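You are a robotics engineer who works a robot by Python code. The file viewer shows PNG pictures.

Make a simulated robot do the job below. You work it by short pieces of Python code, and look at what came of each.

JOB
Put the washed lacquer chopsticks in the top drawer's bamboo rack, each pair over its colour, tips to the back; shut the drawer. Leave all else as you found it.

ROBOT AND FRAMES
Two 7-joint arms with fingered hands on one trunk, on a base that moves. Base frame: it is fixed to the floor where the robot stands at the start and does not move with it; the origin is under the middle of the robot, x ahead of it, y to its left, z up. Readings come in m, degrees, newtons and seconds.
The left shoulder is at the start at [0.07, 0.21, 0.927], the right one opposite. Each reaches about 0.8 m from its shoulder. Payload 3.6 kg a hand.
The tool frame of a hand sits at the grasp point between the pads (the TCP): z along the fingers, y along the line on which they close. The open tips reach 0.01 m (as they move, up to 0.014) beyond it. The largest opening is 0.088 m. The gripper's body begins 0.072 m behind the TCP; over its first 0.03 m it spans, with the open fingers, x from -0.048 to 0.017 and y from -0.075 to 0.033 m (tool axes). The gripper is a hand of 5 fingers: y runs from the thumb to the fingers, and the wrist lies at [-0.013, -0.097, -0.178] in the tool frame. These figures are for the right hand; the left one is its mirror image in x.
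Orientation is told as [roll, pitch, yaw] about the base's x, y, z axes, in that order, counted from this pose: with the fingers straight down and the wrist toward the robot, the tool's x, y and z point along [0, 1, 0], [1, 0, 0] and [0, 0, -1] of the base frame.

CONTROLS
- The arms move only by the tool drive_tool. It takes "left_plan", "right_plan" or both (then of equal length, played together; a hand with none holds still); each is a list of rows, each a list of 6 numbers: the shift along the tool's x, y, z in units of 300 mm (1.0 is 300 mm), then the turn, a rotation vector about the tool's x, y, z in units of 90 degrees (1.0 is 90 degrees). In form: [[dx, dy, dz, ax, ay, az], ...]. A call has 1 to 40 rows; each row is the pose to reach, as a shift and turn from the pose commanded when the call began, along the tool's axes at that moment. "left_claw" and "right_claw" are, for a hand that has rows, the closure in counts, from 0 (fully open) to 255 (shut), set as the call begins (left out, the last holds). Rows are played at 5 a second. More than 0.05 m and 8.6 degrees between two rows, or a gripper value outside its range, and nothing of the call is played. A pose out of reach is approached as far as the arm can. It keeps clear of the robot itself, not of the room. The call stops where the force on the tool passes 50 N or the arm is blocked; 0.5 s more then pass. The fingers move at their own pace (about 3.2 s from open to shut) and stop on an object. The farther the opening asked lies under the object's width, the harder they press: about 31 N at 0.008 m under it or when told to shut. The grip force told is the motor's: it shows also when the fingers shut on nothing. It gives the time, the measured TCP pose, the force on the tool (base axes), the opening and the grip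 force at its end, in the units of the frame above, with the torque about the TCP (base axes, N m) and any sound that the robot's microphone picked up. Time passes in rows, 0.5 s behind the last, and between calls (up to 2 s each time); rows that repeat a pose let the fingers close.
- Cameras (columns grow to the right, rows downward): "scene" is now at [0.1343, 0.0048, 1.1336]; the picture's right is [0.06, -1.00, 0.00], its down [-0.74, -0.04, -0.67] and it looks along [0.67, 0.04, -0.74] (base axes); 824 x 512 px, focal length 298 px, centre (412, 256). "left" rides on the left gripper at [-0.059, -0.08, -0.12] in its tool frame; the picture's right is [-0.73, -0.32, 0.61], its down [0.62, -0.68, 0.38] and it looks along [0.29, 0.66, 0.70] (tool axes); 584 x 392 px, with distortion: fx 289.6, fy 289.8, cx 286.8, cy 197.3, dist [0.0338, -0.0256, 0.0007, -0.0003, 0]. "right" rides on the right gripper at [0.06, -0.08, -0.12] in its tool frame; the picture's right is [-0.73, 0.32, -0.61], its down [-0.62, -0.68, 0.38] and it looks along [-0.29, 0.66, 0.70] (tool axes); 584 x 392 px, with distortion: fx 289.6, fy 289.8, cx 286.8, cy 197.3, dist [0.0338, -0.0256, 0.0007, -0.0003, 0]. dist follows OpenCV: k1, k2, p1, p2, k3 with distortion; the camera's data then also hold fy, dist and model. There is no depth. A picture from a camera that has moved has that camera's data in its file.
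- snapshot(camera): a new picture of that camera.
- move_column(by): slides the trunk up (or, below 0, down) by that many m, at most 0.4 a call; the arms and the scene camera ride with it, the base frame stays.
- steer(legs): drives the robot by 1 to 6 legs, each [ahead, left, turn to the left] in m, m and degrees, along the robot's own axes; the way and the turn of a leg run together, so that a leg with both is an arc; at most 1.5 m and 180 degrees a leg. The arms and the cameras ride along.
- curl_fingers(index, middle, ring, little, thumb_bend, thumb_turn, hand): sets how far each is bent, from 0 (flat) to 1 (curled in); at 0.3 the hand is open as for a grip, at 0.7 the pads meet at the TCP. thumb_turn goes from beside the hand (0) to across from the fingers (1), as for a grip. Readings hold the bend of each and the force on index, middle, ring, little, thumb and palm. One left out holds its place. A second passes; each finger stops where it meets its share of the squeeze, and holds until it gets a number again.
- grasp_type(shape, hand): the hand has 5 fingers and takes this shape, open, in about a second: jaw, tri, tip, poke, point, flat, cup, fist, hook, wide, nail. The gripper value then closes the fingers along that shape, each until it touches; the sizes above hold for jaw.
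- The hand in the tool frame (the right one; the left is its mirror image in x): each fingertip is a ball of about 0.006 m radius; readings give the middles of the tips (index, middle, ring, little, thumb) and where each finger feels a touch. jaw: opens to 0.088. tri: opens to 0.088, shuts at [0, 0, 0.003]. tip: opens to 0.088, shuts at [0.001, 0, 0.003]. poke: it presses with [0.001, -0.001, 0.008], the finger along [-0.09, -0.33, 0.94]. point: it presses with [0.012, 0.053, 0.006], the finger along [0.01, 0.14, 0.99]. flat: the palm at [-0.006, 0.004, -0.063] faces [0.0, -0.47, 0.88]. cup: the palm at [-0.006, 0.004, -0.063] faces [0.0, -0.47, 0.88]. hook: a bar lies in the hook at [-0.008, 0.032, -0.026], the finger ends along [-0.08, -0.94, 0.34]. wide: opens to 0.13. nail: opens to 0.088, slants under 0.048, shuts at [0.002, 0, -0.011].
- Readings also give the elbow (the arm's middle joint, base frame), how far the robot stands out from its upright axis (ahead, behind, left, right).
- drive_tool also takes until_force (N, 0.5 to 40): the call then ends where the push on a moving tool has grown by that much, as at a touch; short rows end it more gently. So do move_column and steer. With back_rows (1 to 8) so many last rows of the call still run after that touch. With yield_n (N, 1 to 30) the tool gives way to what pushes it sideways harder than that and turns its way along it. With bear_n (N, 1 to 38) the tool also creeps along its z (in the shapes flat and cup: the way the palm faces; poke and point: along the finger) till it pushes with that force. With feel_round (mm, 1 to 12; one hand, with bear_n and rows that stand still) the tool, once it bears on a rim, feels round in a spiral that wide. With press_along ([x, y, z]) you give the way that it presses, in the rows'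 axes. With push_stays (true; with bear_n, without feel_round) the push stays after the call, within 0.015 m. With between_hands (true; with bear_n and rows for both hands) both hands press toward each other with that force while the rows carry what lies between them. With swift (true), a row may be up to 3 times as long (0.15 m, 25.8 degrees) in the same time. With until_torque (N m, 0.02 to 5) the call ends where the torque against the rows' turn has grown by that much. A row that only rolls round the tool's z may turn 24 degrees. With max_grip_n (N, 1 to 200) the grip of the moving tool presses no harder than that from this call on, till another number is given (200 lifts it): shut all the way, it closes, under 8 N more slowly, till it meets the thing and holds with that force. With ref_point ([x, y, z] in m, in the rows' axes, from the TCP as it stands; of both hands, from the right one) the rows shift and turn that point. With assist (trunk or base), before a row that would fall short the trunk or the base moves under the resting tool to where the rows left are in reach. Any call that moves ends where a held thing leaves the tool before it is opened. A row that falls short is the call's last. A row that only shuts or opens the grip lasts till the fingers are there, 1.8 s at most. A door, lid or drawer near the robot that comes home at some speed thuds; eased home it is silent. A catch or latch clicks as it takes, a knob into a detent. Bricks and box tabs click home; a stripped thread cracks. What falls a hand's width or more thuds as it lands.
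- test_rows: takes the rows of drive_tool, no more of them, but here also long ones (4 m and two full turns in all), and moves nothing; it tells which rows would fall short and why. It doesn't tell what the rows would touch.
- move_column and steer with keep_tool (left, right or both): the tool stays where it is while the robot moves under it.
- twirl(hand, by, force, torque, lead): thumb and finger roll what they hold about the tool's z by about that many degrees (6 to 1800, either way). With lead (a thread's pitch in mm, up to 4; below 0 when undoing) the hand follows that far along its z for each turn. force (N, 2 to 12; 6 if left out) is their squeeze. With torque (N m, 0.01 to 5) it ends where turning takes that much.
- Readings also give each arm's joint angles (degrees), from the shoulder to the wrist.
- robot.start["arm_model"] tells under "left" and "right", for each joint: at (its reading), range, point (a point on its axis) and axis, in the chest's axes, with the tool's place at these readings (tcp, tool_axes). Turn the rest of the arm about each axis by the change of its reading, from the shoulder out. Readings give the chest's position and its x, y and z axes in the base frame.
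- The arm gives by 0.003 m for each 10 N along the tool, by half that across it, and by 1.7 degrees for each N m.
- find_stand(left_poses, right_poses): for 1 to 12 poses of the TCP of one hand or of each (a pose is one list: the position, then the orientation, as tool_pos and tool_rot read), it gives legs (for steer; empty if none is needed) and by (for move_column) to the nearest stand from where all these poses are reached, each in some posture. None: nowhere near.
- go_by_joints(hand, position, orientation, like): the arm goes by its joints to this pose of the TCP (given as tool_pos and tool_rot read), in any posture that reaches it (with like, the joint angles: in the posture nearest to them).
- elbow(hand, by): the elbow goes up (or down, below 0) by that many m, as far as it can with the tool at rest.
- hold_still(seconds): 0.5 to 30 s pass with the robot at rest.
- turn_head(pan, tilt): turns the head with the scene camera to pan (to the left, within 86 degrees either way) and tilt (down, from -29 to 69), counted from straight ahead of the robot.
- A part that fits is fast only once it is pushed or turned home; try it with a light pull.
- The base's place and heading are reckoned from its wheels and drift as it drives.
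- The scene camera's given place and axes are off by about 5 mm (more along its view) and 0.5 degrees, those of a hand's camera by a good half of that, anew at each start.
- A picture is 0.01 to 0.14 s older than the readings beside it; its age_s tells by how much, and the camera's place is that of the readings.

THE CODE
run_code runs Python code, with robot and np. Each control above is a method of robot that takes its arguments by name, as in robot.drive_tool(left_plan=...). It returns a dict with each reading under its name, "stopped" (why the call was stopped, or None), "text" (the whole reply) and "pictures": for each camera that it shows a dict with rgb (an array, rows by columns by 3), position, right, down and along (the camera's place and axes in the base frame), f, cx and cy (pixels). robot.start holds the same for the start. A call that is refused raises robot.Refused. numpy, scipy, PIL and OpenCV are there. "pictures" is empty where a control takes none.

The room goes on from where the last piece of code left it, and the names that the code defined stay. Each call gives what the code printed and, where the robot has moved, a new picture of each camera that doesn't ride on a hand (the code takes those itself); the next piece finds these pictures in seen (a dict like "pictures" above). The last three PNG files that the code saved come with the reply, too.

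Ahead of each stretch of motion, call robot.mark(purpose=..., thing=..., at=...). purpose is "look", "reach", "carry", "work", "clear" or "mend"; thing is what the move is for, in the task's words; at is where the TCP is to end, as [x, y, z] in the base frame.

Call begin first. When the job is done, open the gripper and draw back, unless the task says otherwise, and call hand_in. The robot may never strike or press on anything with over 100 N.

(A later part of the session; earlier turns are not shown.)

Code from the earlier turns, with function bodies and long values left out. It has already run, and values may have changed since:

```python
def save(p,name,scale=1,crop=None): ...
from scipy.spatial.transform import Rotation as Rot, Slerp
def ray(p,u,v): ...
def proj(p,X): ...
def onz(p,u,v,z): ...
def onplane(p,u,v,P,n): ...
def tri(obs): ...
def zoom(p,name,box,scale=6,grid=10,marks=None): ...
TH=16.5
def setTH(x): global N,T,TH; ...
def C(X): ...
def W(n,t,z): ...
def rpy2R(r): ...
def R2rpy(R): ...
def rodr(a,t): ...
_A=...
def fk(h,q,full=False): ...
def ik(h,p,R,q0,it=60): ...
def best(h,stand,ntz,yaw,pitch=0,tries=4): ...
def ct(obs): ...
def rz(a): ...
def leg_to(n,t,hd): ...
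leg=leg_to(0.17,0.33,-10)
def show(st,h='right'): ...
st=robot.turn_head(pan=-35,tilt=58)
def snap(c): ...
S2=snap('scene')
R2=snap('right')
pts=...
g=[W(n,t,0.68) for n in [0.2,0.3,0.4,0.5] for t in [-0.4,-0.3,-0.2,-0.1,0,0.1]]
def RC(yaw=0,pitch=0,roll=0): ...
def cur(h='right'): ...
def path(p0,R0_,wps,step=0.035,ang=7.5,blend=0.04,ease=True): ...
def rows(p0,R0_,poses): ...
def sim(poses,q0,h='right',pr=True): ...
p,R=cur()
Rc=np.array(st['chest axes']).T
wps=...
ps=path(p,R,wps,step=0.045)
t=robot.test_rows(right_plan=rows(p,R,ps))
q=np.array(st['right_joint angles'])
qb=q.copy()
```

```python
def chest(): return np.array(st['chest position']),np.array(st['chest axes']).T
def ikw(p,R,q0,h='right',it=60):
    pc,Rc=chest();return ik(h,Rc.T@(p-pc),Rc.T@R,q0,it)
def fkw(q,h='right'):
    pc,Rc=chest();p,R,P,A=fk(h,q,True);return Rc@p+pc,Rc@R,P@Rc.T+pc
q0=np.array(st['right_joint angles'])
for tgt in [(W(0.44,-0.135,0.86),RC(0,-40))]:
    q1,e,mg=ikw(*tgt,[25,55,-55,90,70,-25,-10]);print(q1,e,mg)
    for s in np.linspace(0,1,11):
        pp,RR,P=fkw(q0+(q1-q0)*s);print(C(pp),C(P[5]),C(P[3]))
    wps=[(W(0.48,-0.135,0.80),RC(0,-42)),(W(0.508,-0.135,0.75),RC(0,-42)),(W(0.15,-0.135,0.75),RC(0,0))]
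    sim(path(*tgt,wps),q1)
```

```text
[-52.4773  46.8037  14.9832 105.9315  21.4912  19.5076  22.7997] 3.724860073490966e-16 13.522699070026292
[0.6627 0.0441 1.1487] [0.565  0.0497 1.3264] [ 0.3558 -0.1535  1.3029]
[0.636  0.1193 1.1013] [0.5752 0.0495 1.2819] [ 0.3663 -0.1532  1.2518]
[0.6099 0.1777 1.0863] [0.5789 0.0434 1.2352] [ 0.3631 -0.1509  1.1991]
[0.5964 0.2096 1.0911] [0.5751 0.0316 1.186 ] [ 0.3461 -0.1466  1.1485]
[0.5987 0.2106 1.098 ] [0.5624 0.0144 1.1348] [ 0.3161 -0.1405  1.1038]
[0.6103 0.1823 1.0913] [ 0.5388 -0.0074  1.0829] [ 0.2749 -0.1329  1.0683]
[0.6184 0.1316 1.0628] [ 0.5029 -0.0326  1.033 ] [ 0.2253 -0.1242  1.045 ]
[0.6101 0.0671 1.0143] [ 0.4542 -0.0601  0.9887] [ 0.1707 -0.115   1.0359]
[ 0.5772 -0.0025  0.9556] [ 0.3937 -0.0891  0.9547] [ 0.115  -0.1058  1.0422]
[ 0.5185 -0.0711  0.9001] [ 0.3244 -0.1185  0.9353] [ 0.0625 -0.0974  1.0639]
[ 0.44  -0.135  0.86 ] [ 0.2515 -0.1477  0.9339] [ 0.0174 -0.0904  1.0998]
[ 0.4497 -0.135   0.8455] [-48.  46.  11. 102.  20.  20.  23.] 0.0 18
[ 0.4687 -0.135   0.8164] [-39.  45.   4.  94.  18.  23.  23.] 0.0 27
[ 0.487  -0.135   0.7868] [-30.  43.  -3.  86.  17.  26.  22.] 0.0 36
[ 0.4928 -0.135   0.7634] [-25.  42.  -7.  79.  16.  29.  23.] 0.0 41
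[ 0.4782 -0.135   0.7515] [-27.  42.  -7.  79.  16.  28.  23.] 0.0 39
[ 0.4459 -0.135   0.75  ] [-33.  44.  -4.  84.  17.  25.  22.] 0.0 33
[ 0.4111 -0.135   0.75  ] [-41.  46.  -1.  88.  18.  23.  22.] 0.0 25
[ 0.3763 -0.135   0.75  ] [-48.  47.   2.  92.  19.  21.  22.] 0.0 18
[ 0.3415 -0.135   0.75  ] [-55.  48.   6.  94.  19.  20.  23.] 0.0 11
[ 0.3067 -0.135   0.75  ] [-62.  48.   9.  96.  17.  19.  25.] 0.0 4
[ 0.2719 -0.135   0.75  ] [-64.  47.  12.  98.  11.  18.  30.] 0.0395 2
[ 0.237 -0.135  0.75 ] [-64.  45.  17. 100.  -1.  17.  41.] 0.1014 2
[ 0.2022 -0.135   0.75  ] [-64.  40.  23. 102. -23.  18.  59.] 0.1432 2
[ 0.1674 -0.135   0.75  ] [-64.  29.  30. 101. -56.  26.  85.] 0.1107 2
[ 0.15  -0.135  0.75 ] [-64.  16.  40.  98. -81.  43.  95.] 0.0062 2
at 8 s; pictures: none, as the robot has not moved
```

```python
_z={h:fk(h,[0]*7,True) for h in _A}
print(_z['right'][3],_z['right'][0],_z['right'][1])
def sub2(a1,a2,p,q):
    # rot(a1,t1) rot(a2,t2) p = q
    d=a1@a2;al=(d*(a2@p)-a1@q)/(d*d-1);be=(d*(a1@q)-a2@p)/(d*d-1);cr=np.cross(a1,a2)
    g2=(p@p-al*al-be*be-2*al*be*d)/(cr@cr)
    if g2<0: return []
    return [(sub1(a1,zz,q),sub1(a2,p,zz)) for zz in [al*a1+be*a2+s*np.sqrt(g2)*cr for s in (1,-1)]]
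def sub1(a,p,q):
    u=p-a*(a@p);v=q-a*(a@q);return np.arctan2(a@np.cross(u,v),u@v)
from scipy.optimize import brentq
def allik(p,R,h='right',j3s=range(-145,146,10),ch=None):
    pc,Rc=ch or chest();p=Rc.T@(p-pc);R=Rc.T@R
    p0,Rz0,P,A=_z[h];w=p+R@Rz0.T@(P[5]-p0)-P[1];D=np.linalg.norm(w)
    f=lambda t: P[3]+rodr(A[3],t)@(P[5]-P[3])-P[1]
    try: t4=brentq(lambda t:np.linalg.norm(f(t))-D,np.radians(11.5),np.radians(170))
    except: return []
    out=[];m=_A[h]['rng']
    for j3 in j3s:
        t3=np.radians(j3)
        for t1,t2 in sub2(A[0],A[1],rodr(A[2],t3)@f(t4),w):
            R4=rodr(A[0],t1)@rodr(A[1],t2)@rodr(A[2],t3)@rodr(A[3],t4);Rw=R4.T@R@Rz0.T
            for t5,t6 in sub2(A[4],A[5],A[6],Rw@A[6]):
                R7=(rodr(A[4],t5)@rodr(A[5],t6)).T@Rw;t7=sub1(A[6],A[5],R7@A[5])
                q=np.degrees([t1,t2,t3,t4,t5,t6,t7]);mg=min((q-m[:,0]).min(),(m[:,1]-q).min())
                if mg>0: out.append((q,mg))
    return out
for nm,pp,RR in [('pre',W(0.44,-0.135,0.86),RC(0,-40)),('h',W(0.508,-0.135,0.75),RC(0,-42)),('mid',W(0.33,-0.135,0.75),RC(0,-15)),('end',W(0.15,-0.135,0.75),RC(0,5))]:
    print(nm)
    for q,mg in allik(pp,RR,j3s=range(-140,141,20)): print('   ',q.round(),round(mg),C(fkw(q)[2][3]))
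```

```text
[[ 0.     -1.     -0.0002]
 [-1.     -0.0001 -0.0025]
 [ 0.0024  0.0002 -1.    ]
 [ 0.     -1.     -0.0001]
 [ 0.0023  0.0001 -1.    ]
 [-0.0001 -1.     -0.0001]
 [ 0.0022  0.0001 -1.    ]] [ 0.04   -0.1976 -0.798 ] [[-0.   0.8 -0.6]
 [ 1.   0.   0. ]
 [ 0.  -0.6 -0.8]]
pre
    [  65.   86. -140.  106.  -89.  -61.  162.] 7 [ 0.17   -0.1967  1.2106]
    [  65.   86. -140.  106.   91.   61.  -18.] 7 [ 0.17   -0.1967  1.2106]
    [  46.   87. -120.  106.  -90.  -60.  162.] 10 [ 0.1637 -0.1958  1.2088]
    [  46.   87. -120.  106.   90.   60.  -18.] 21 [ 0.1637 -0.1958  1.2088]
    [  27.   88. -100.  106.  -91.  -59.  162.] 10 [ 0.1596 -0.195   1.2076]
    [  27.   88. -100.  106.   89.   59.  -18.] 22 [ 0.1596 -0.195   1.2076]
    [  7.  88. -80. 106. -91. -58. 162.] 10 [ 0.1559 -0.1944  1.2065]
    [  7.  88. -80. 106.  89.  58. -18.] 23 [ 0.1559 -0.1944  1.2065]
    [-12.  87. -60. 106. -92. -57. 163.] 9 [ 0.1518 -0.1935  1.2051]
    [-12.  87. -60. 106.  88.  57. -17.] 24 [ 0.1518 -0.1935  1.2051]
    [-31.  86. -40. 106. -93. -56. 163.] 9 [ 0.1458 -0.1922  1.2031]
    [-31.  86. -40. 106.  87.  56. -17.] 25 [ 0.1458 -0.1922  1.2031]
    [-49.  84. -20. 106. -95. -52. 163.] 9 [ 0.1325 -0.1886  1.1981]
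    [-49.  84. -20. 106.  85.  52. -17.] 17 [ 0.1325 -0.1886  1.1981]
    [ -59.   72.    0.  106. -107.  -40.  166.] 6 [ 0.0821 -0.1661  1.1718]
    [-59.  72.   0. 106.  73.  40. -14.] 7 [ 0.0821 -0.1661  1.1718]
    [-49.  38.  20. 106. -14.  19.  53.] 17 [ 0.0095 -0.0555  1.07  ]
    [-31.   9.  40. 106. 101. -46. -82.] 32 [0.0569 0.0663 0.9781]
    [-31.   9.  40. 106. -79.  46.  98.] 32 [0.0569 0.0663 0.9781]
    [-12.  -7.  60. 106.  82. -72. -81.] 9 [0.1555 0.1285 0.9428]
    [-12.  -7.  60. 106. -98.  72.  99.] 9 [0.1555 0.1285 0.9428]
    [168.  93. 120. 106. -92. -57. 163.] 2 [ 0.1518 -0.1935  1.2051]
    [168.  93. 120. 106.  88.  57. -17.] 2 [ 0.1518 -0.1935  1.2051]
    [149.  94. 140. 106. -93. -55. 163.] 7 [ 0.1457 -0.1922  1.203 ]
    [149.  94. 140. 106.  87.  56. -17.] 7 [ 0.1457 -0.1922  1.203 ]
h
    [  51.   55. -140.   74.  107.   75.   -7.] 6 [ 0.2888 -0.1538  1.1084]
    [  40.   60. -120.   74.  -82.  -67.  171.] 1 [ 0.2539 -0.1599  1.1027]
    [  40.   60. -120.   74.   98.   67.   -9.] 14 [ 0.2539 -0.1599  1.1027]
    [  27.   62. -100.   74.  -91.  -60.  171.] 1 [ 0.225  -0.1595  1.0947]
    [  27.   62. -100.   74.   89.   60.   -9.] 21 [ 0.225  -0.1595  1.0947]
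    [  14.   62.  -80.   74. -100.  -54.  172.] 0 [ 0.1989 -0.1546  1.0849]
    [ 14.  62. -80.  74.  80.  54.  -8.] 27 [ 0.1989 -0.1546  1.0849]
    [  1.  60. -60.  74.  70.  47.  -6.] 34 [ 0.1735 -0.1448  1.0722]
    [-10.  55. -40.  74.  56.  40.  -1.] 41 [ 0.1475 -0.1273  1.0549]
    [ -18.   46.  -20.   74. -147.  -33. -168.] 4 [ 0.1228 -0.0967  1.0301]
    [-18.  46. -20.  74.  33.  33.  12.] 48 [ 0.1228 -0.0967  1.0301]
    [-21.  34.   0.  74.  -7.  30.  37.] 45 [ 0.1092 -0.0477  0.9973]
    [ -18.   19.   20.   74.  131.  -38. -117.] 33 [0.1222 0.0136 0.9643]
    [-18.  19.  20.  74. -49.  38.  63.] 42 [0.1222 0.0136 0.9643]
    [ -10.    5.   40.   74.  102.  -52. -107.] 28 [0.1646 0.0678 0.9434]
    [-10.   5.  40.  74. -78.  52.  73.] 28 [0.1646 0.0678 0.9434]
    [   1.   -4.   60.   74.   82.  -67. -106.] 14 [0.2227 0.1009 0.9393]
    [  1.  -4.  60.  74. -98.  67.  74.] 14 [0.2227 0.1009 0.9393]
    [  14.   -9.   80.   74.   65.  -81. -110.] 0 [0.283  0.1111 0.9493]
    [  14.   -9.   80.   74. -115.   81.   70.] 0 [0.283  0.1111 0.9493]
mid
    [  50.   81. -140.   99.  -82.  -52.  161.] 7 [ 0.1848 -0.1939  1.1855]
    [  50.   81. -140.   99.   98.   52.  -19.] 7 [ 0.1848 -0.1939  1.1855]
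    [  33.   83. -120.   99.  -84.  -49.  161.] 11 [ 0.1689 -0.1924  1.185 ]
    [  33.   83. -120.   99.   96.   49.  -19.] 27 [ 0.1689 -0.1924  1.185 ]
    [  15.   83. -100.   99.  -86.  -46.  160.] 12 [ 0.1578 -0.1908  1.1842]
    [  15.   83. -100.   99.   94.   46.  -20.] 35 [ 0.1578 -0.1908  1.1842]
    [ -3.  83. -80.  99. -88. -44. 160.] 12 [ 0.1479 -0.189   1.1832]
    [ -3.  83. -80.  99.  92.  44. -20.] 37 [ 0.1479 -0.189   1.1832]
    [-21.  83. -60.  99. -89. -42. 160.] 12 [ 0.137  -0.1865  1.1817]
    [-21.  83. -60.  99.  91.  42. -20.] 39 [ 0.137  -0.1865  1.1817]
    [-39.  81. -40.  99. -92. -38. 160.] 12 [ 0.1219 -0.1821  1.179 ]
    [-39.  81. -40.  99.  88.  38. -20.] 27 [ 0.1219 -0.1821  1.179 ]
    [-53.  75. -20.  99. -98. -32. 161.] 11 [ 0.0946 -0.1713  1.1721]
    [-53.  75. -20.  99.  82.  32. -19.] 13 [ 0.0946 -0.1713  1.1721]
    [-60.  60.   0.  99.  57.  17.  -5.] 6 [ 0.0383 -0.1332  1.1462]
    [-53.  34.  20.  99. 116. -20. -85.] 13 [-0.0113 -0.0343  1.0757]
    [-53.  34.  20.  99. -64.  20.  95.] 13 [-0.0113 -0.0343  1.0757]
    [-39.  10.  40.  99.  84. -49. -76.] 27 [0.0229 0.0692 0.999 ]
    [-39.  10.  40.  99. -96.  49. 104.] 27 [0.0229 0.0692 0.999 ]
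    [-21.  -5.  60.  99.  68. -71. -83.] 10 [0.1053 0.1261 0.9547]
    [ -21.   -5.   60.   99. -112.   71.   97.] 10 [0.1053 0.1261 0.9547]
    [159.  97. 120.  99. -89. -42. 160.] 11 [ 0.137  -0.1865  1.1817]
    [159.  97. 120.  99.  91.  42. -20.] 11 [ 0.137  -0.1865  1.1817]
    [141.  99. 140.  99. -92. -38. 160.] 7 [ 0.1219 -0.1821  1.179 ]
    [141.  99. 140.  99.  88.  38. -20.] 7 [ 0.1219 -0.1821  1.179 ]
end
    [  35.   89. -140.  101.  -86.  -47.  160.] 7 [ 0.1398 -0.1926  1.2158]
    [  35.   89. -140.  101.   94.   47.  -20.] 7 [ 0.1398 -0.1926  1.2158]
    [  15.   90. -120.  101.  -86.  -47.  160.] 12 [ 0.1387 -0.1924  1.2161]
    [  15.   90. -120.  101.   94.   47.  -20.] 27 [ 0.1387 -0.1924  1.2161]
    [  -5.   90. -100.  101.  -87.  -47.  160.] 12 [ 0.138  -0.1922  1.2163]
    [  -5.   90. -100.  101.   93.   47.  -20.] 34 [ 0.138  -0.1922  1.2163]
    [-25.  90. -80. 101. -87. -46. 160.] 12 [ 0.1373 -0.1921  1.2165]
    [-25.  90. -80. 101.  93.  46. -20.] 35 [ 0.1373 -0.1921  1.2165]
    [-45.  90. -60. 101. -87. -46. 160.] 12 [ 0.1366 -0.192   1.2167]
    [-45.  90. -60. 101.  93.  46. -20.] 21 [ 0.1366 -0.192   1.2167]
    [-65.  89. -40. 101. -87. -46. 160.] 1 [ 0.1355 -0.1917  1.217 ]
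    [-65.  89. -40. 101.  93.  46. -20.] 1 [ 0.1355 -0.1917  1.217 ]
    [-65.  16.  40. 101.  89. -43. -75.] 1 [-0.0645  0.0518  1.1028]
    [-65.  16.  40. 101. -91.  43. 105.] 1 [-0.0645  0.0518  1.1028]
    [-45.  -0.  60. 101.  71. -70. -80.] 11 [-0.0048  0.1228  1.0189]
    [ -45.   -0.   60.  101. -109.   70.  100.] 11 [-0.0048  0.1228  1.0189]
    [155.  90. 100. 101. -87. -46. 160.] 12 [ 0.1373 -0.1921  1.2165]
    [155.  90. 100. 101.  93.  46. -20.] 15 [ 0.1373 -0.1921  1.2165]
    [135.  90. 120. 101. -87. -46. 160.] 12 [ 0.1366 -0.192   1.2167]
    [135.  90. 120. 101.  93.  46. -20.] 27 [ 0.1366 -0.192   1.2167]
    [115.  91. 140. 101. -87. -46. 160.] 7 [ 0.1354 -0.1917  1.217 ]
    [115.  91. 140. 101.  93.  46. -20.] 7 [ 0.1354 -0.1917  1.217 ]
at 8 s; pictures: none, as the robot has not moved
```

```python
tgt=(W(0.44,-0.135,0.82),RC(0,-40))
sol=[q for q,mg in allik(*tgt,j3s=[-70]) if q[4]>0];q1=sol[0];print(q1)
for s in np.linspace(0,1,11):
    pp,RR,P=fkw(q0+(q1-q0)*s);print(C(pp),C(pp+RR@[0,0.06,0]),C(pp+RR@[0,-0.06,0]),C(P[5]))
```

```text
[ -2.3573  80.18   -70.      97.4593  84.8172  56.9532 -15.637 ]
[0.6627 0.0441 1.1487] [0.7217 0.0329 1.1487] [0.6038 0.0553 1.1486] [0.565  0.0497 1.3264]
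[0.6069 0.0809 1.0772] [0.6576 0.0635 1.0503] [0.5561 0.0982 1.104 ] [0.575  0.0251 1.2696]
[0.5544 0.1178 1.0453] [0.5849 0.103  0.9958] [0.5238 0.1326 1.0948] [0.5747 0.0013 1.2102]
[0.5202 0.1442 1.0414] [0.5232 0.1407 0.9815] [0.5172 0.1476 1.1012] [ 0.5634 -0.0214  1.1503]
[0.5097 0.1524 1.0478] [0.4863 0.1662 0.9943] [0.533  0.1387 1.1014] [ 0.5414 -0.0429  1.0925]
[0.518  0.1394 1.0478] [0.4786 0.1712 1.0156] [0.5573 0.1075 1.08  ] [ 0.5091 -0.0631  1.0388]
[0.5336 0.1059 1.0304] [0.4944 0.1512 1.0276] [0.5729 0.0607 1.0332] [ 0.4679 -0.082   0.9916]
[0.5429 0.0562 0.9924] [0.5196 0.1055 1.0174] [0.5662 0.0068 0.9674] [ 0.4194 -0.0998  0.9524]
[ 0.5339 -0.0043  0.9382] [0.5366 0.0377 0.981 ] [ 0.5313 -0.0463  0.8955] [ 0.3656 -0.1165  0.9227]
[ 0.5    -0.0698  0.8771] [ 0.5288 -0.0455  0.9238] [ 0.4712 -0.0941  0.8304] [ 0.3088 -0.1324  0.9032]
[ 0.44  -0.135  0.82 ] [ 0.486  -0.135   0.8586] [ 0.3941 -0.135   0.7814] [ 0.2515 -0.1478  0.8939]
at 8 s; pictures: none, as the robot has not moved
```

```python
tgt=(W(0.395,-0.135,0.845),RC(0,-36))
q1=[q for q,mg in allik(*tgt,j3s=[-80]) if q[4]>0 and q[0]<90][0];print(q1)
def dcounter(c): return np.hypot(max(0.52-c[0],0),max(c[2]-0.865,0))
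mn=min(dcounter(C(fkw(q0+(q1-q0)*s)[0]+fkw(q0+(q1-q0)*s)[1]@np.array(o))) for s in np.linspace(0,1,41) for o in [(0,.06,0),(0,-.06,0),(-.045,.06,0),(.08,-.1,-.12)])
print(mn)
assert mn>0.05
def L(x): return [float(v) for v in x]
robot.mark(purpose='reach',thing='top drawer handle',at=L(W(0.508,-0.135,0.75)))
st=robot.go_by_joints(hand='right',position=L(tgt[0]),orientation=L(R2rpy(tgt[1])),like=L(q1));show(st)
R3=snap('right');S3=snap('scene');save(R3,'r.png',2)
```

```text
[  0.3338  89.2748 -80.     106.2627  87.5244  60.7604 -16.9912]
0.05310138998352536
t 12.5 stopped None | C [ 0.3952 -0.1341  0.8442] rot [0.1, -35.7, 17.1] F [-0.5, 0.2, 0.3] gap 0.0881 grip 0.0 ff [0.0, 0.1, 0.0, 0.1, 0.0, 0.0] q [11.5, 89.6, -91.2, 106.7, 87.8, 60.7, -17.2] elbow [ 0.152  -0.1914  1.215 ] chest [0.0677, 0.3631, 1.2474]
at 12 s; pictures: scene, r.png
```

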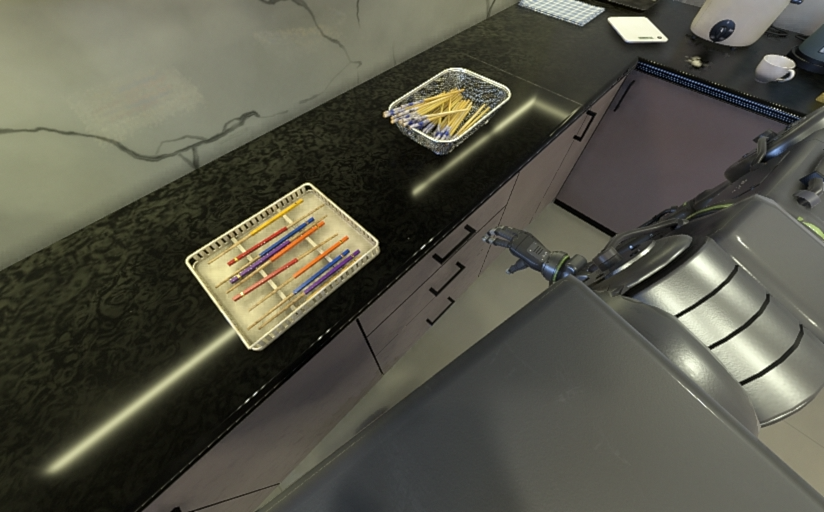

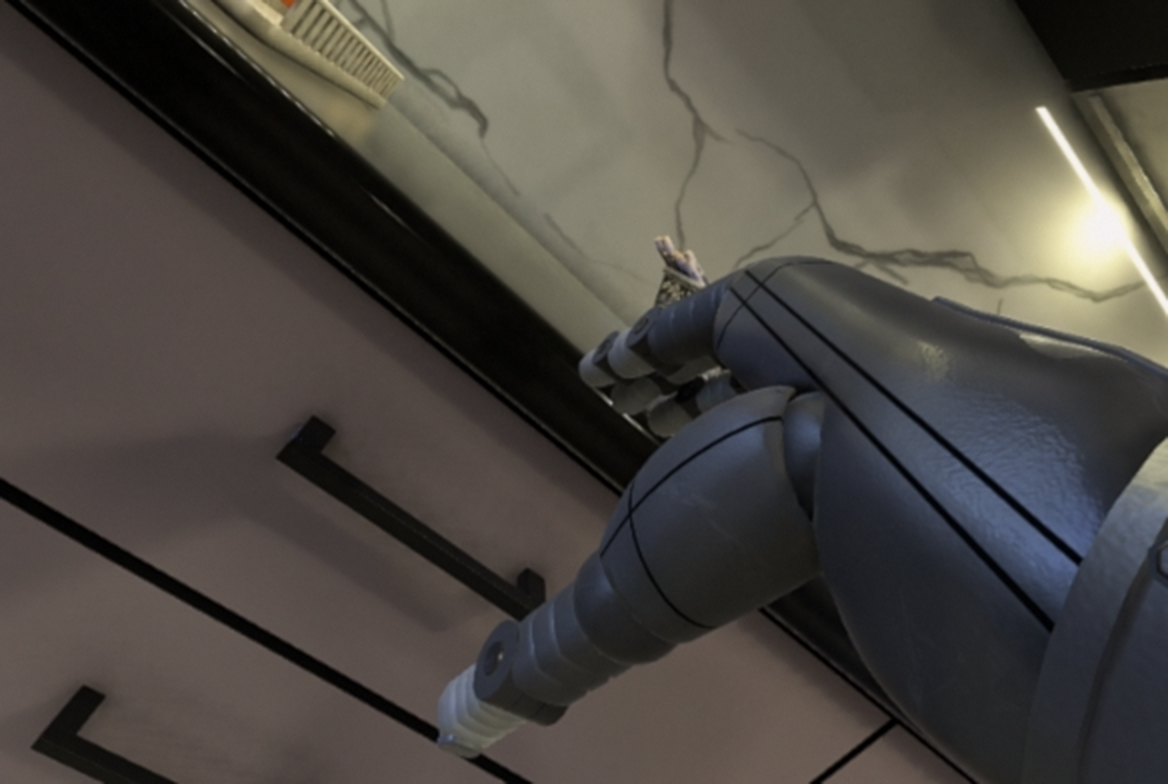

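```python
print('front bottom left',ct([(R3,276/2-.25,457/2-.25),(S3,441.5,263.5)]))
print('post top left at face',ct([(R3,313/2-.25,416/2-.25),(S3,432.3,255.3)]))
print('post top right at face',ct([(R3,336/2-.25,431/2-.25),(S3,435.3,253)]))
print('right post top left at face',ct([(R3,528/2-.25,567/2-.25),(S3,464.3,226.3)]))
print('handle2 front bottom left',ct([(R3,32/2-.25,748/2-.25),(S3,435.8,296)]))
def tipsW(h='right'):
    p,R=cur(h);return np.array(st[h+'_fingertips'])@R.T+p
def bright(p,g=0.6):
    q=dict(p);q['rgb']=(255*(p['rgb']/255.)**g).astype(np.uint8);return q
zoom(bright(R3),'a.png',(120,150,360,392),5,marks=proj(R3,tipsW()))
zoom(bright(S3),'b.png',(420,210,560,300),10,marks=proj(S3,tipsW()))
```

```text
front bottom left (array([ 0.4981, -0.0751,  0.7468]), array([0.0045, 0.0045]))
post top left at face (array([ 0.5313, -0.0745,  0.7537]), array([0.0035, 0.0035]))
post top right at face (array([ 0.5308, -0.0864,  0.754 ]), array([0.0027, 0.0027]))
right post top left at face (array([ 0.5335, -0.2122,  0.7532]), array([0.0035, 0.0035]))
handle2 front bottom left (array([ 0.4976, -0.0748,  0.5408]), array([0.0027, 0.0027]))
at 12 s; pictures: a.png, b.png
```

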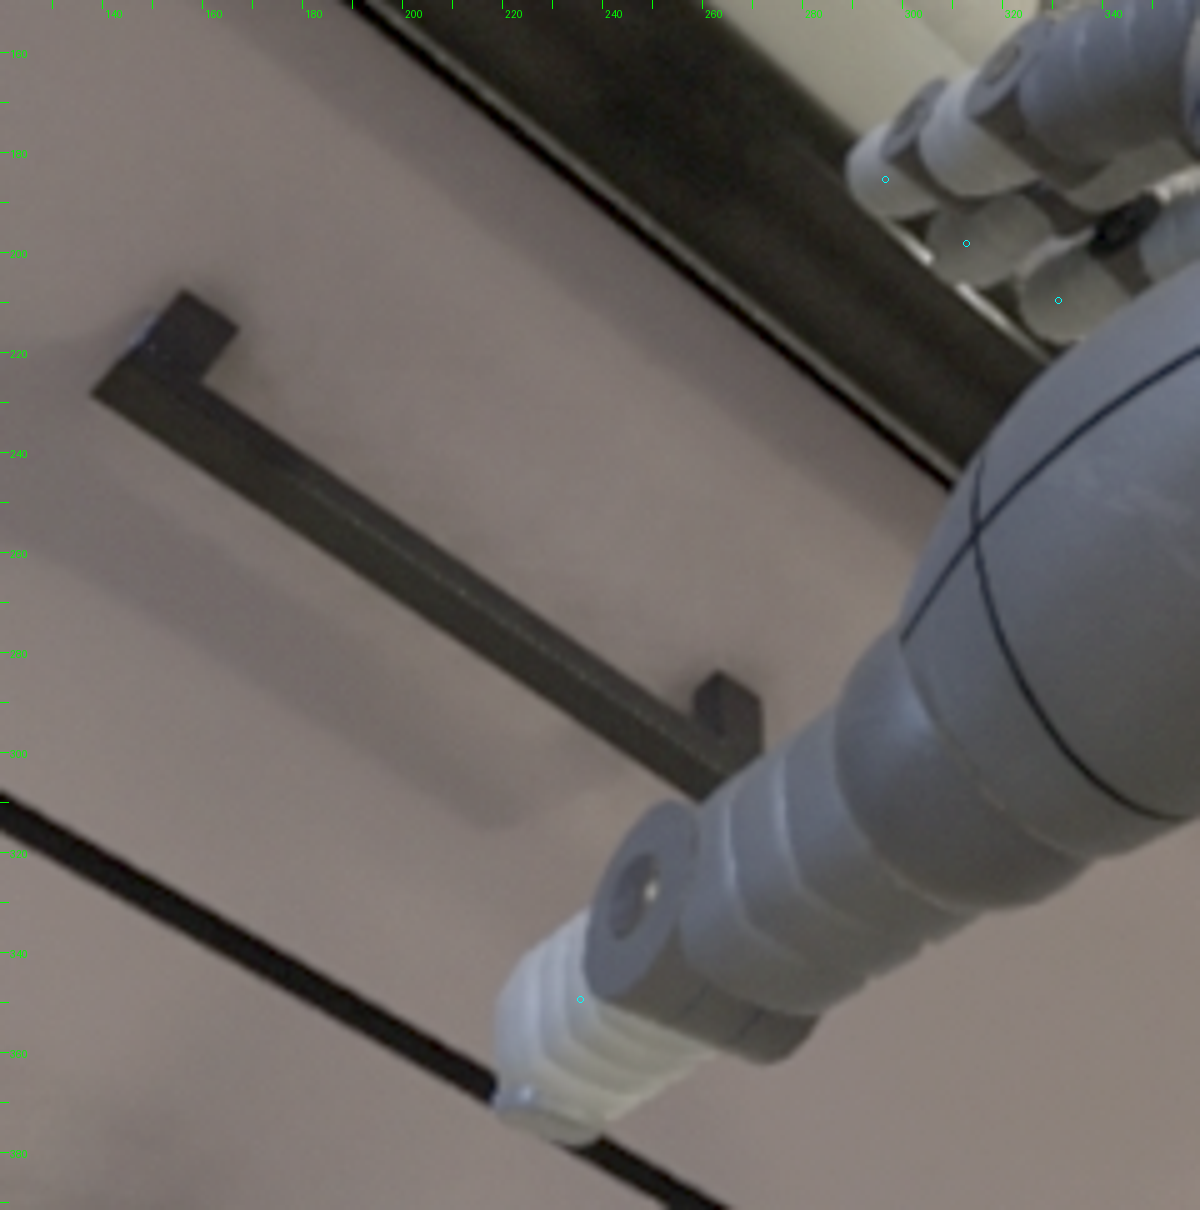

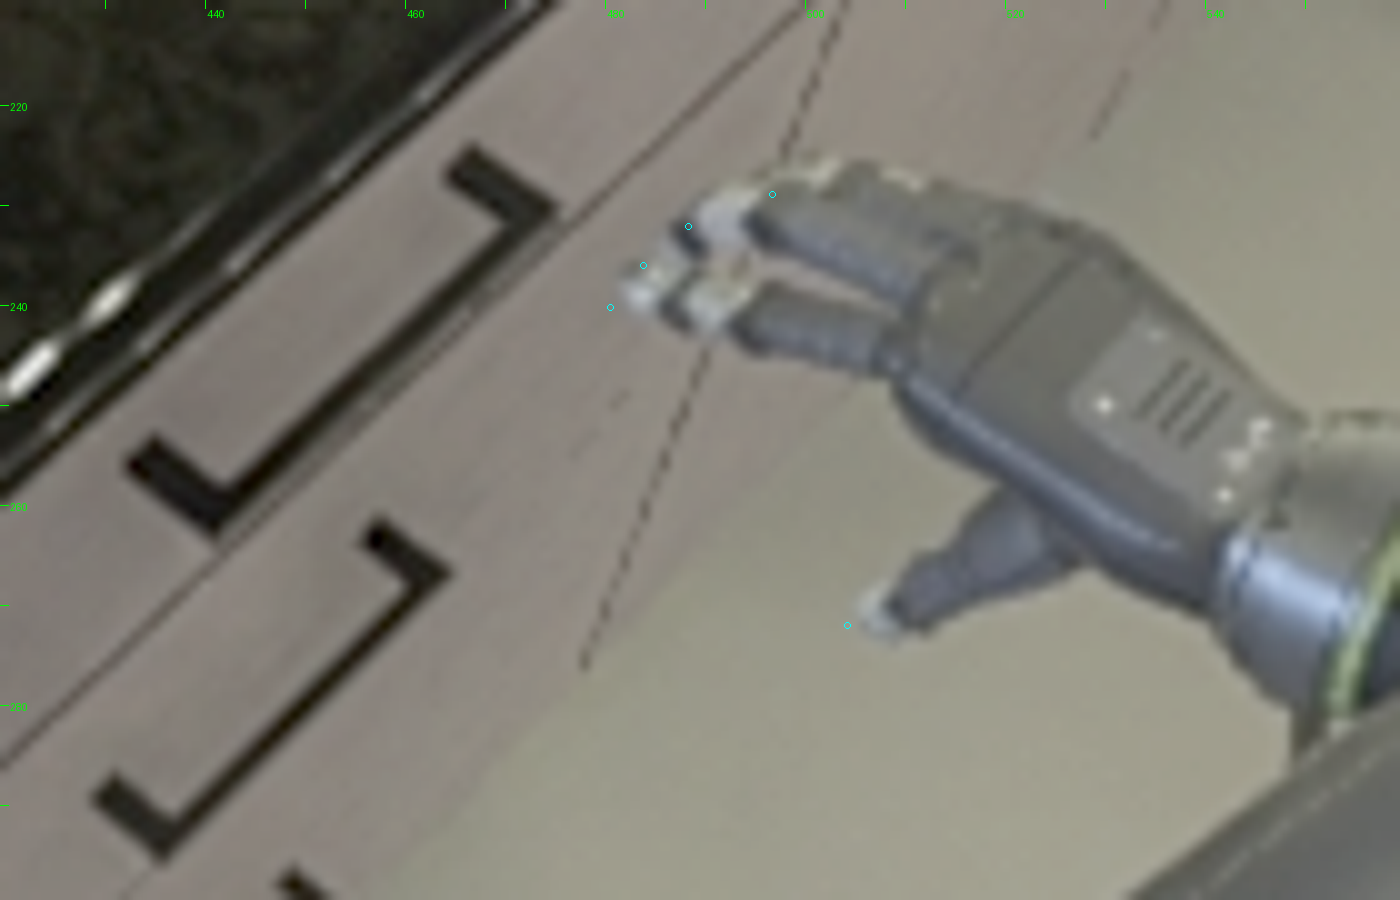

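```python
CMD=[tgt[0],tgt[1]]
def claw(w): return int(round(255*(1-w/0.088)))
def go(wps,w=None,step=0.035,ang=7.5,blend=0.04,ease=True,hold=0,test=True,**kw):
    global st,CMD
    p,R=CMD
    ps=path(p,R,wps,step,ang,blend,ease) if wps else []
    ps=ps+[ps[-1] if ps else (p,R)]*hold
    rw=rows(p,R,ps)
    if test and wps:
        t=robot.test_rows(right_plan=rw)['text']
        if 'would fall short' in t: print(t);raise Exception('short')
    if w is not None: kw['right_claw']=claw(w)
    st=robot.drive_tool(right_plan=rw,**kw)
    CMD=list(ps[-1]) if not st['stopped'] and not any(k in kw for k in('yield_n','bear_n')) else list(cur())
    show(st);print('   err',C(cur()[0]-ps[-1][0]))
    return st
go([(W(0.46,-0.135,0.795),RC(0,-42)),(W(0.492,-0.135,0.772),RC(0,-42))],w=0.028,step=0.014)
print(st['right_fingertips'],st['pictures'].keys())
R4=snap('right');S4=snap('scene')
zoom(bright(R4),'a.png',(100,80,400,330),5,marks=proj(R4,tipsW()))
zoom(bright(S4),'b.png',(410,210,530,300),10,marks=proj(S4,tipsW()))
```

```text
t 14.9 stopped None | C [ 0.492  -0.1346  0.7725] rot [0.1, -41.8, 17.1] F [-0.1, -1.1, -1.3] gap 0.028 grip 0.0 ff [0.0, 0.0, 0.0, 0.1, 0.0, 0.0] q [16.6, 68.3, -86.1, 82.5, 85.2, 56.8, -12.1] elbow [ 0.1939 -0.1685  1.1141] chest [0.0681, 0.3632, 1.2474]
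    right joints allow a turn about the tool's z of [90.0, -230.0]
   err [-0.      0.0004  0.0005]
[[0.005, 0.0199, 0.0029], [-0.0091, 0.0202, 0.0027], [-0.0229, 0.0206, -0.0002], [-0.035, 0.0222, -0.0096], [-0.0001, -0.0204, 0.0019]] dict_keys([])
at 15 s; pictures: scene, a.png, b.png
```

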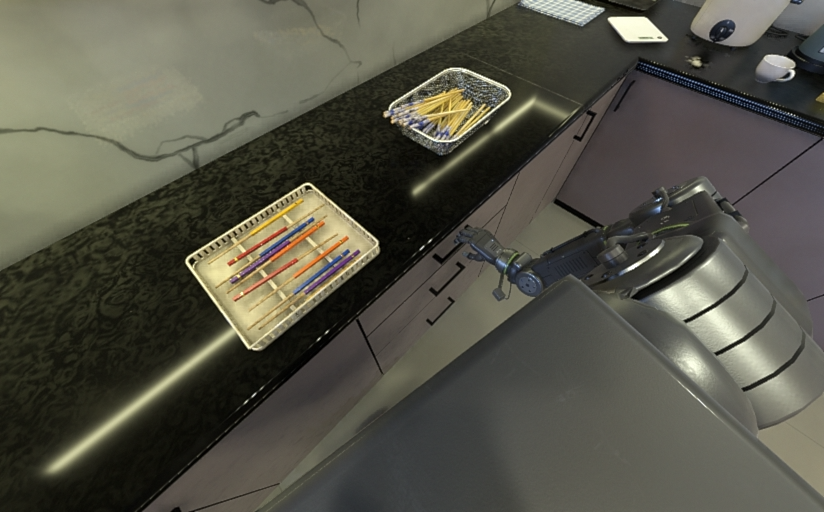

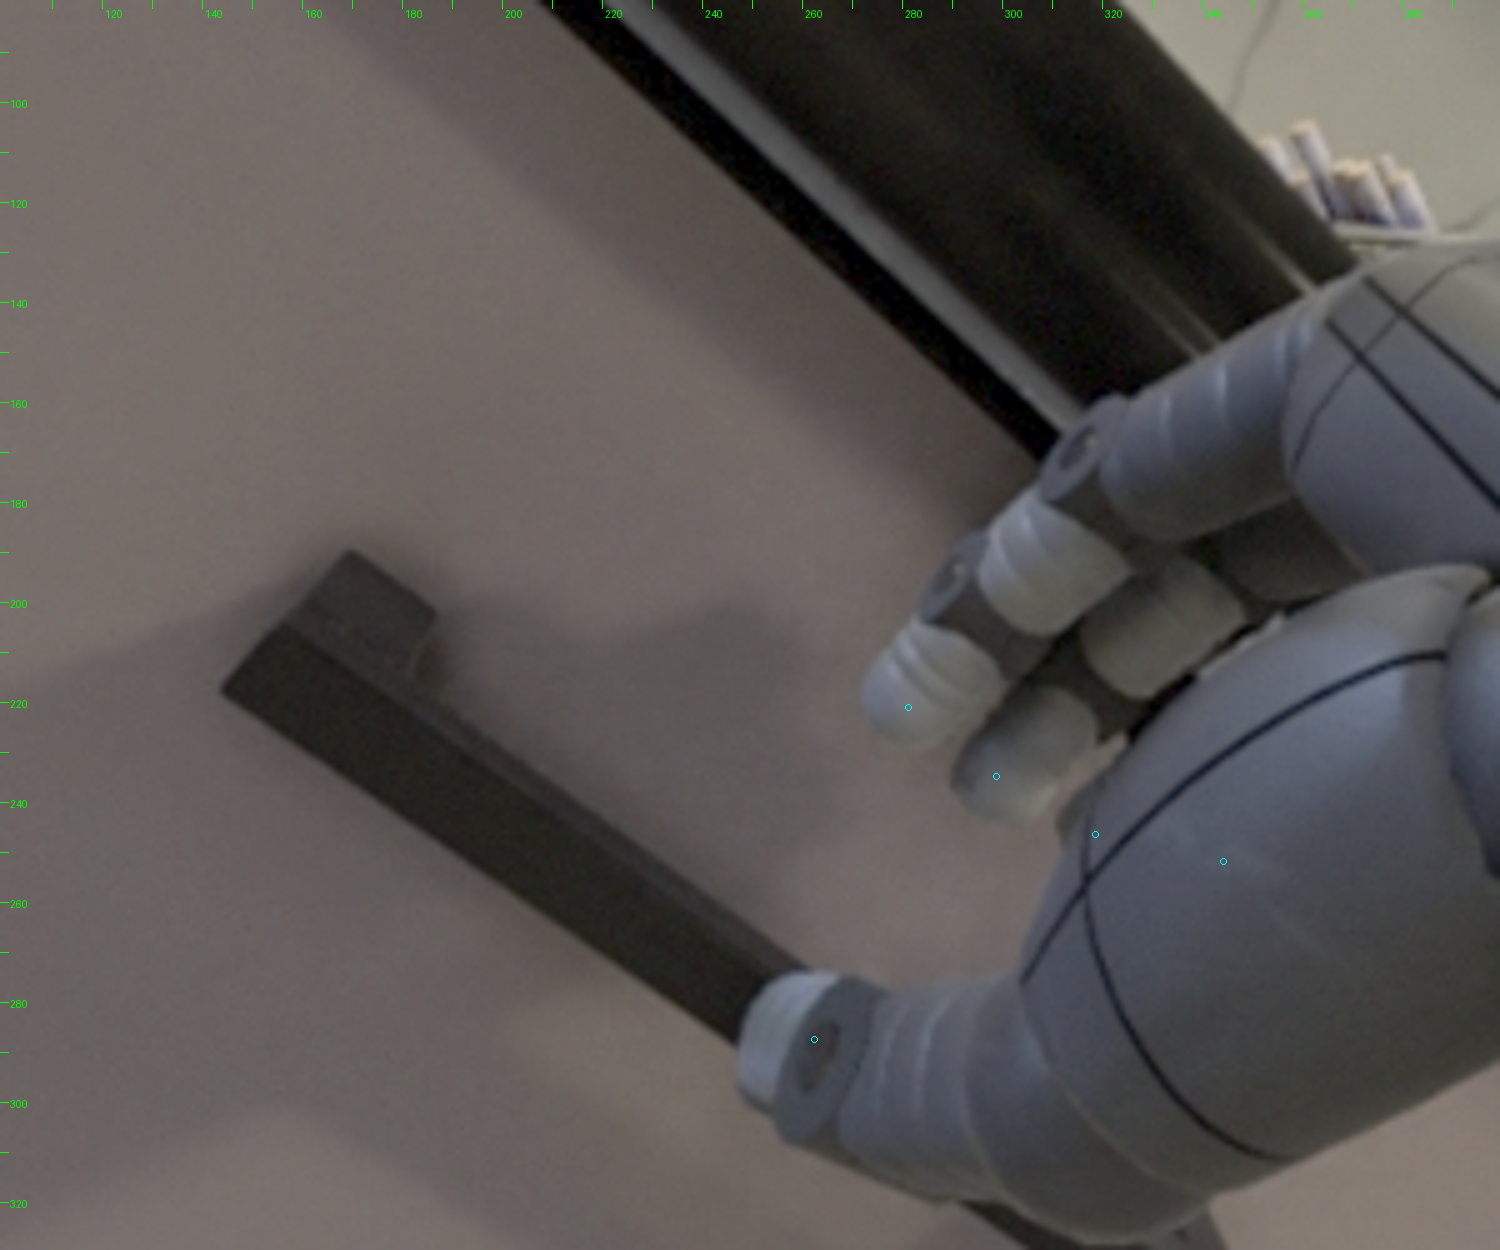

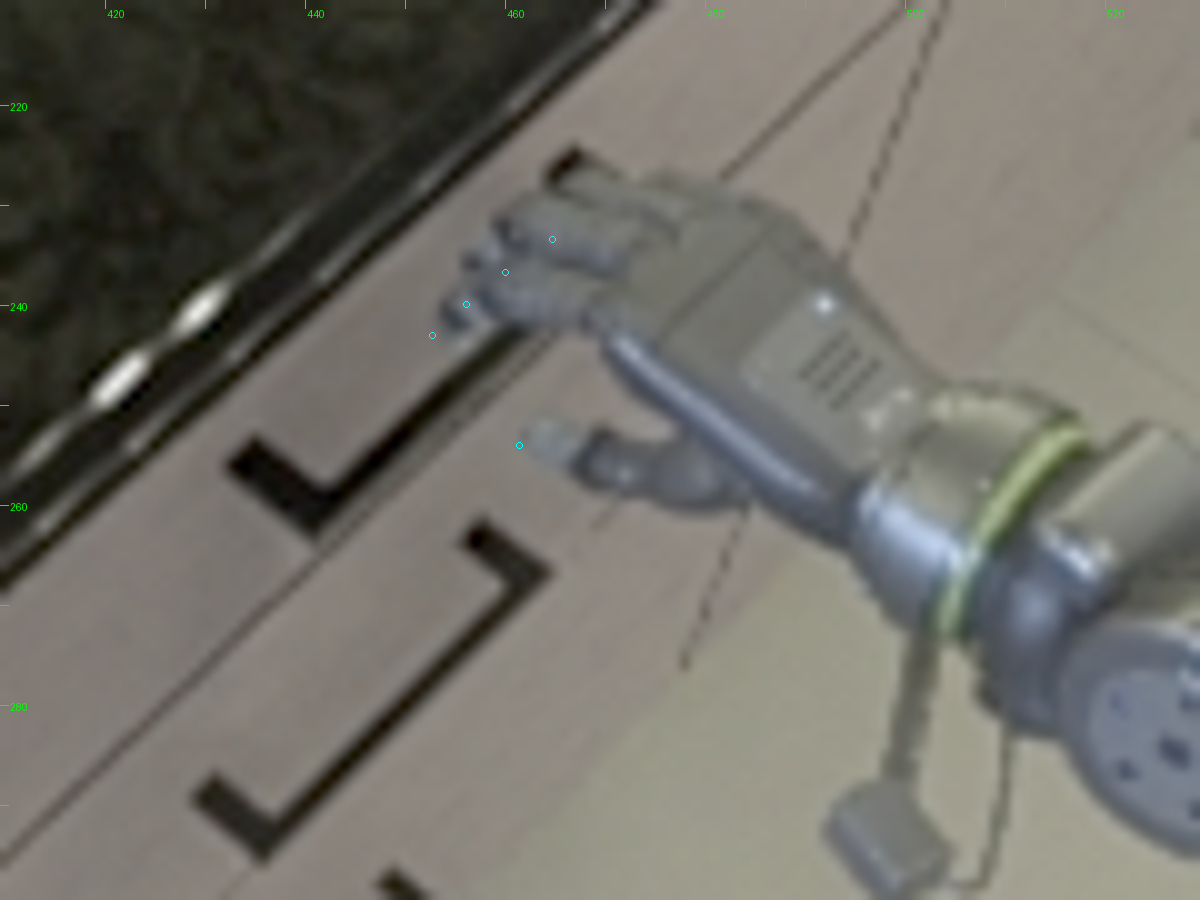

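```python
du,dv=-3.0,1.1
print('front bottom left',ct([(R3,137.7,228),(R4,143.7,217.7)]),ct([(R3,137.7,228),(R4,143.7,217.7),(S3,441.3+du,263.5+dv)]))
print('post top left at face',ct([(R3,156.4,207.3),(R4,169.7,189)]),ct([(R3,156.4,207.3),(R4,169.7,189),(S3,432+du,255.7+dv)]))
print('inner corner top',ct([(R3,160,226),(R4,182,215)]),ct([(R3,160,226),(R4,182,215),(S3,441.7+du,258.3+dv)]))
print('front top left',ct([(R3,146,220),(R4,156,204)]))
print('drawer top',C(onplane(R4,250,118,W(0.537,0,0),N)),C(onplane(R4,262,114,W(0.537,0,0),N)))
```

```text
front bottom left (array([ 0.5005, -0.0714,  0.7423]), array([0., 0.])) (array([ 0.5053, -0.0722,  0.7404]), array([0.0013, 0.0009, 0.0021]))
post top left at face (array([ 0.5295, -0.0714,  0.7528]), array([0.0001, 0.0001])) (array([ 0.5378, -0.0711,  0.7492]), array([0.0008, 0.0008, 0.0004]))
inner corner top (array([ 0.5039, -0.0846,  0.7537]), array([0.0003, 0.0003])) (array([ 0.5138, -0.0846,  0.7488]), array([0.0007, 0.0015, 0.0012]))
front top left (array([ 0.5062, -0.0718,  0.7495]), array([0.0003, 0.0003]))
drawer top [ 0.537  -0.0798  0.8161] [ 0.537  -0.0836  0.8229]
at 15 s; pictures: none, as the robot has not moved
```

```python
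p,R=cur()
for nm,uv,x in [('DIP',(290,194.5),0.011),('PIP',(315,169.5),0.013),('thumb IP',(263,290),0.008)]:
    print(nm,R.T@(onplane(R4,*uv,p+R[:,0]*x,R[:,0])-p))
for n in [0.25,0.15,0.1]:
  for pt in [-25,-18,-12]:
    print(n,pt,[(q.round(),round(mg)) for q,mg in allik(W(n,-0.13,0.732),RC(0,pt),j3s=[-80,-60]) if q[4]>0 and q[0]<90])
```

```text
DIP [ 0.011   0.0316 -0.0065]
PIP [ 0.013   0.0374 -0.0278]
thumb IP [ 0.008  -0.03   -0.0164]
0.25 -25 [(array([-17.,  75., -80.,  85.,  81.,  68., -12.]), 13), (array([-33.,  73., -60.,  85.,  76.,  63., -11.]), 18)]
0.25 -18 [(array([-16.,  79., -80.,  91.,  85.,  59., -15.]), 22), (array([-33.,  77., -60.,  91.,  81.,  55., -14.]), 26)]
0.25 -12 [(array([-14.,  82., -80.,  95.,  89.,  52., -18.]), 29), (array([-32.,  81., -60.,  95.,  86.,  49., -17.]), 32)]
0.15 -25 [(array([-29.,  69., -80.,  73.,  78.,  81.,  -8.]), 0), (array([-43.,  67., -60.,  73.,  70.,  76.,  -6.]), 5)]
0.15 -18 [(array([-29.,  74., -80.,  81.,  80.,  73., -10.]), 8), (array([-44.,  72., -60.,  81.,  74.,  68.,  -9.]), 13)]
0.15 -12 [(array([-28.,  78., -80.,  86.,  83.,  66., -13.]), 15), (array([-45.,  76., -60.,  86.,  78.,  62., -12.]), 19)]
0.1 -25 []
0.1 -18 [(array([-35.,  70., -80.,  73.,  78.,  79.,  -8.]), 2), (array([-48.,  68., -60.,  73.,  71.,  74.,  -6.]), 7)]
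0.1 -12 [(array([-34.,  74., -80.,  79.,  80.,  72., -10.]), 9), (array([-49.,  72., -60.,  79.,  75.,  68.,  -9.]), 13)]
at 15 s; pictures: none, as the robot has not moved
```

```python
go([(W(0.506,-0.133,0.754),RC(0,-35)),(W(0.506,-0.133,0.728),RC(0,-34))],step=0.012,blend=0.005,until_force=6)
if not st['stopped']:
    robot.mark(purpose='work',thing='top drawer',at=L(W(0.15,-0.133,0.731)))
    go([(W(0.35,-0.133,0.729),RC(0,-25))],step=0.016,w=0.02)
R5=snap('right');S5=snap('scene');save(R5,'r.png',2)
```

```text
t 17.4 stopped None | C [ 0.5049 -0.1336  0.7287] rot [0.2, -33.9, 17.3] F [1.8, -0.8, 0.9] gap 0.028 grip 0.0 ff [0.1, 0.1, 0.0, 1.1, 0.0, 0.0] q [18.8, 63.1, -85.9, 75.3, 85.6, 46.9, -10.7] elbow [ 0.2059 -0.1557  1.0902] chest [0.0687, 0.3633, 1.2461]
    right_touch [None, None, None, [-0.036, 0.0198, -0.0132], None]
    right joints allow a turn about the tool's z of [90.0, -250.0]
   err [-0.0011 -0.0006  0.0007]
t 20.0 stopped None | C [ 0.3488 -0.1335  0.7283] rot [0.1, -25.0, 17.5] F [1.7, 1.1, 1.0] gap 0.0189 grip 0.0 ff [0.1, 0.0, 0.0, 1.6, 0.1, 0.1] q [6.3, 74.7, -92.5, 87.4, 87.4, 56.9, -14.0] elbow [ 0.1567 -0.1782  1.1393] chest [0.0693, 0.3631, 1.2455]
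    right_touch [None, None, None, [-0.0365, 0.0133, -0.0146], None]
    right joints allow a turn about the tool's z of [90.0, -230.0]
   err [-0.0012 -0.0005 -0.0007]
at 20 s; pictures: scene, r.png
```

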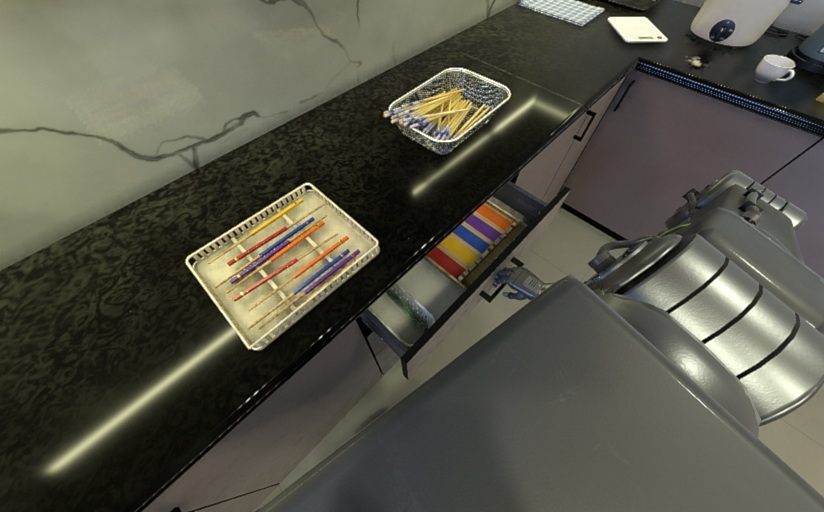

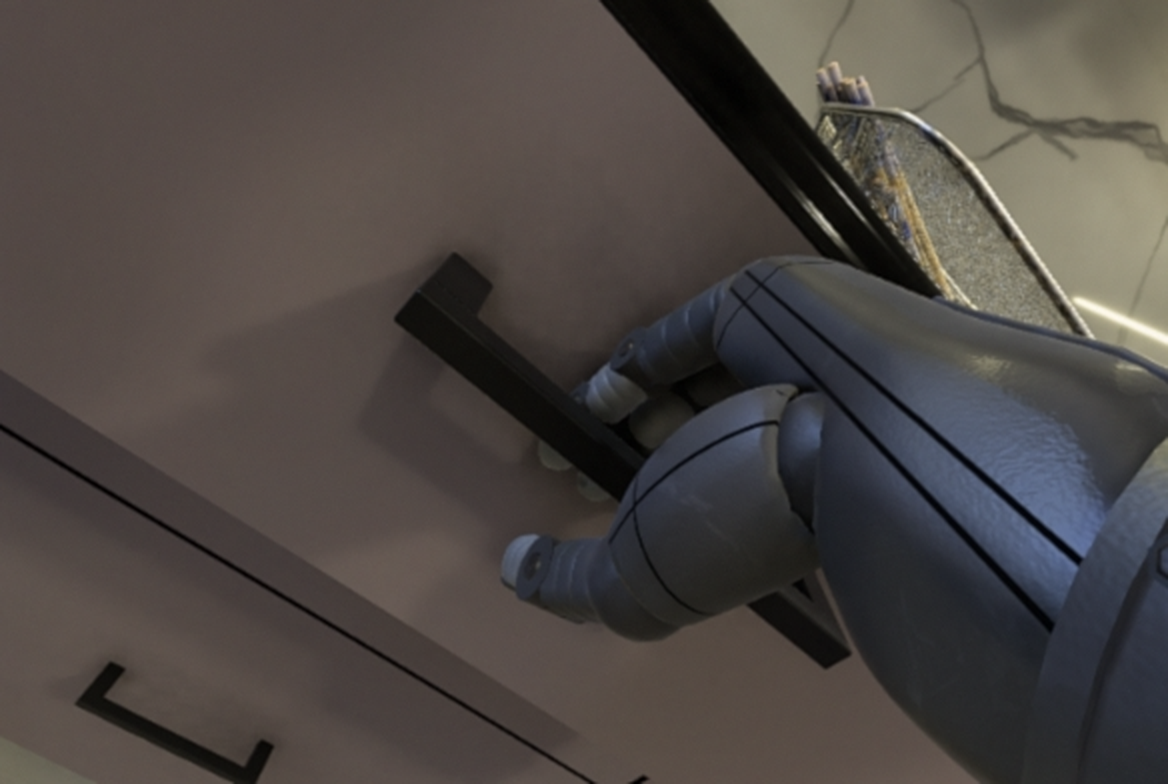

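```python
zoom(bright(S5),'a.png',(350,170,590,390),6)
for z in [0.66,0.7]:
    print([C(onz(S5,u+du,v+dv,z)) for u,v in [(462,283),(524,222),(456,278),(463,271),(507,232),(513,226)]])
```

```text
[array([ 0.4463, -0.1066,  0.66  ]), array([ 0.4435, -0.4235,  0.66  ]), array([ 0.4694, -0.1069,  0.66  ]), array([ 0.4697, -0.1394,  0.66  ]), array([ 0.4598, -0.3503,  0.66  ]), array([ 0.46  , -0.3842,  0.66  ])]
[array([ 0.4374, -0.0875,  0.7   ]), array([ 0.4348, -0.3881,  0.7   ]), array([ 0.4593, -0.0877,  0.7   ]), array([ 0.4596, -0.1186,  0.7   ]), array([ 0.4502, -0.3186,  0.7   ]), array([ 0.4504, -0.3508,  0.7   ])]
at 20 s; pictures: a.png
```

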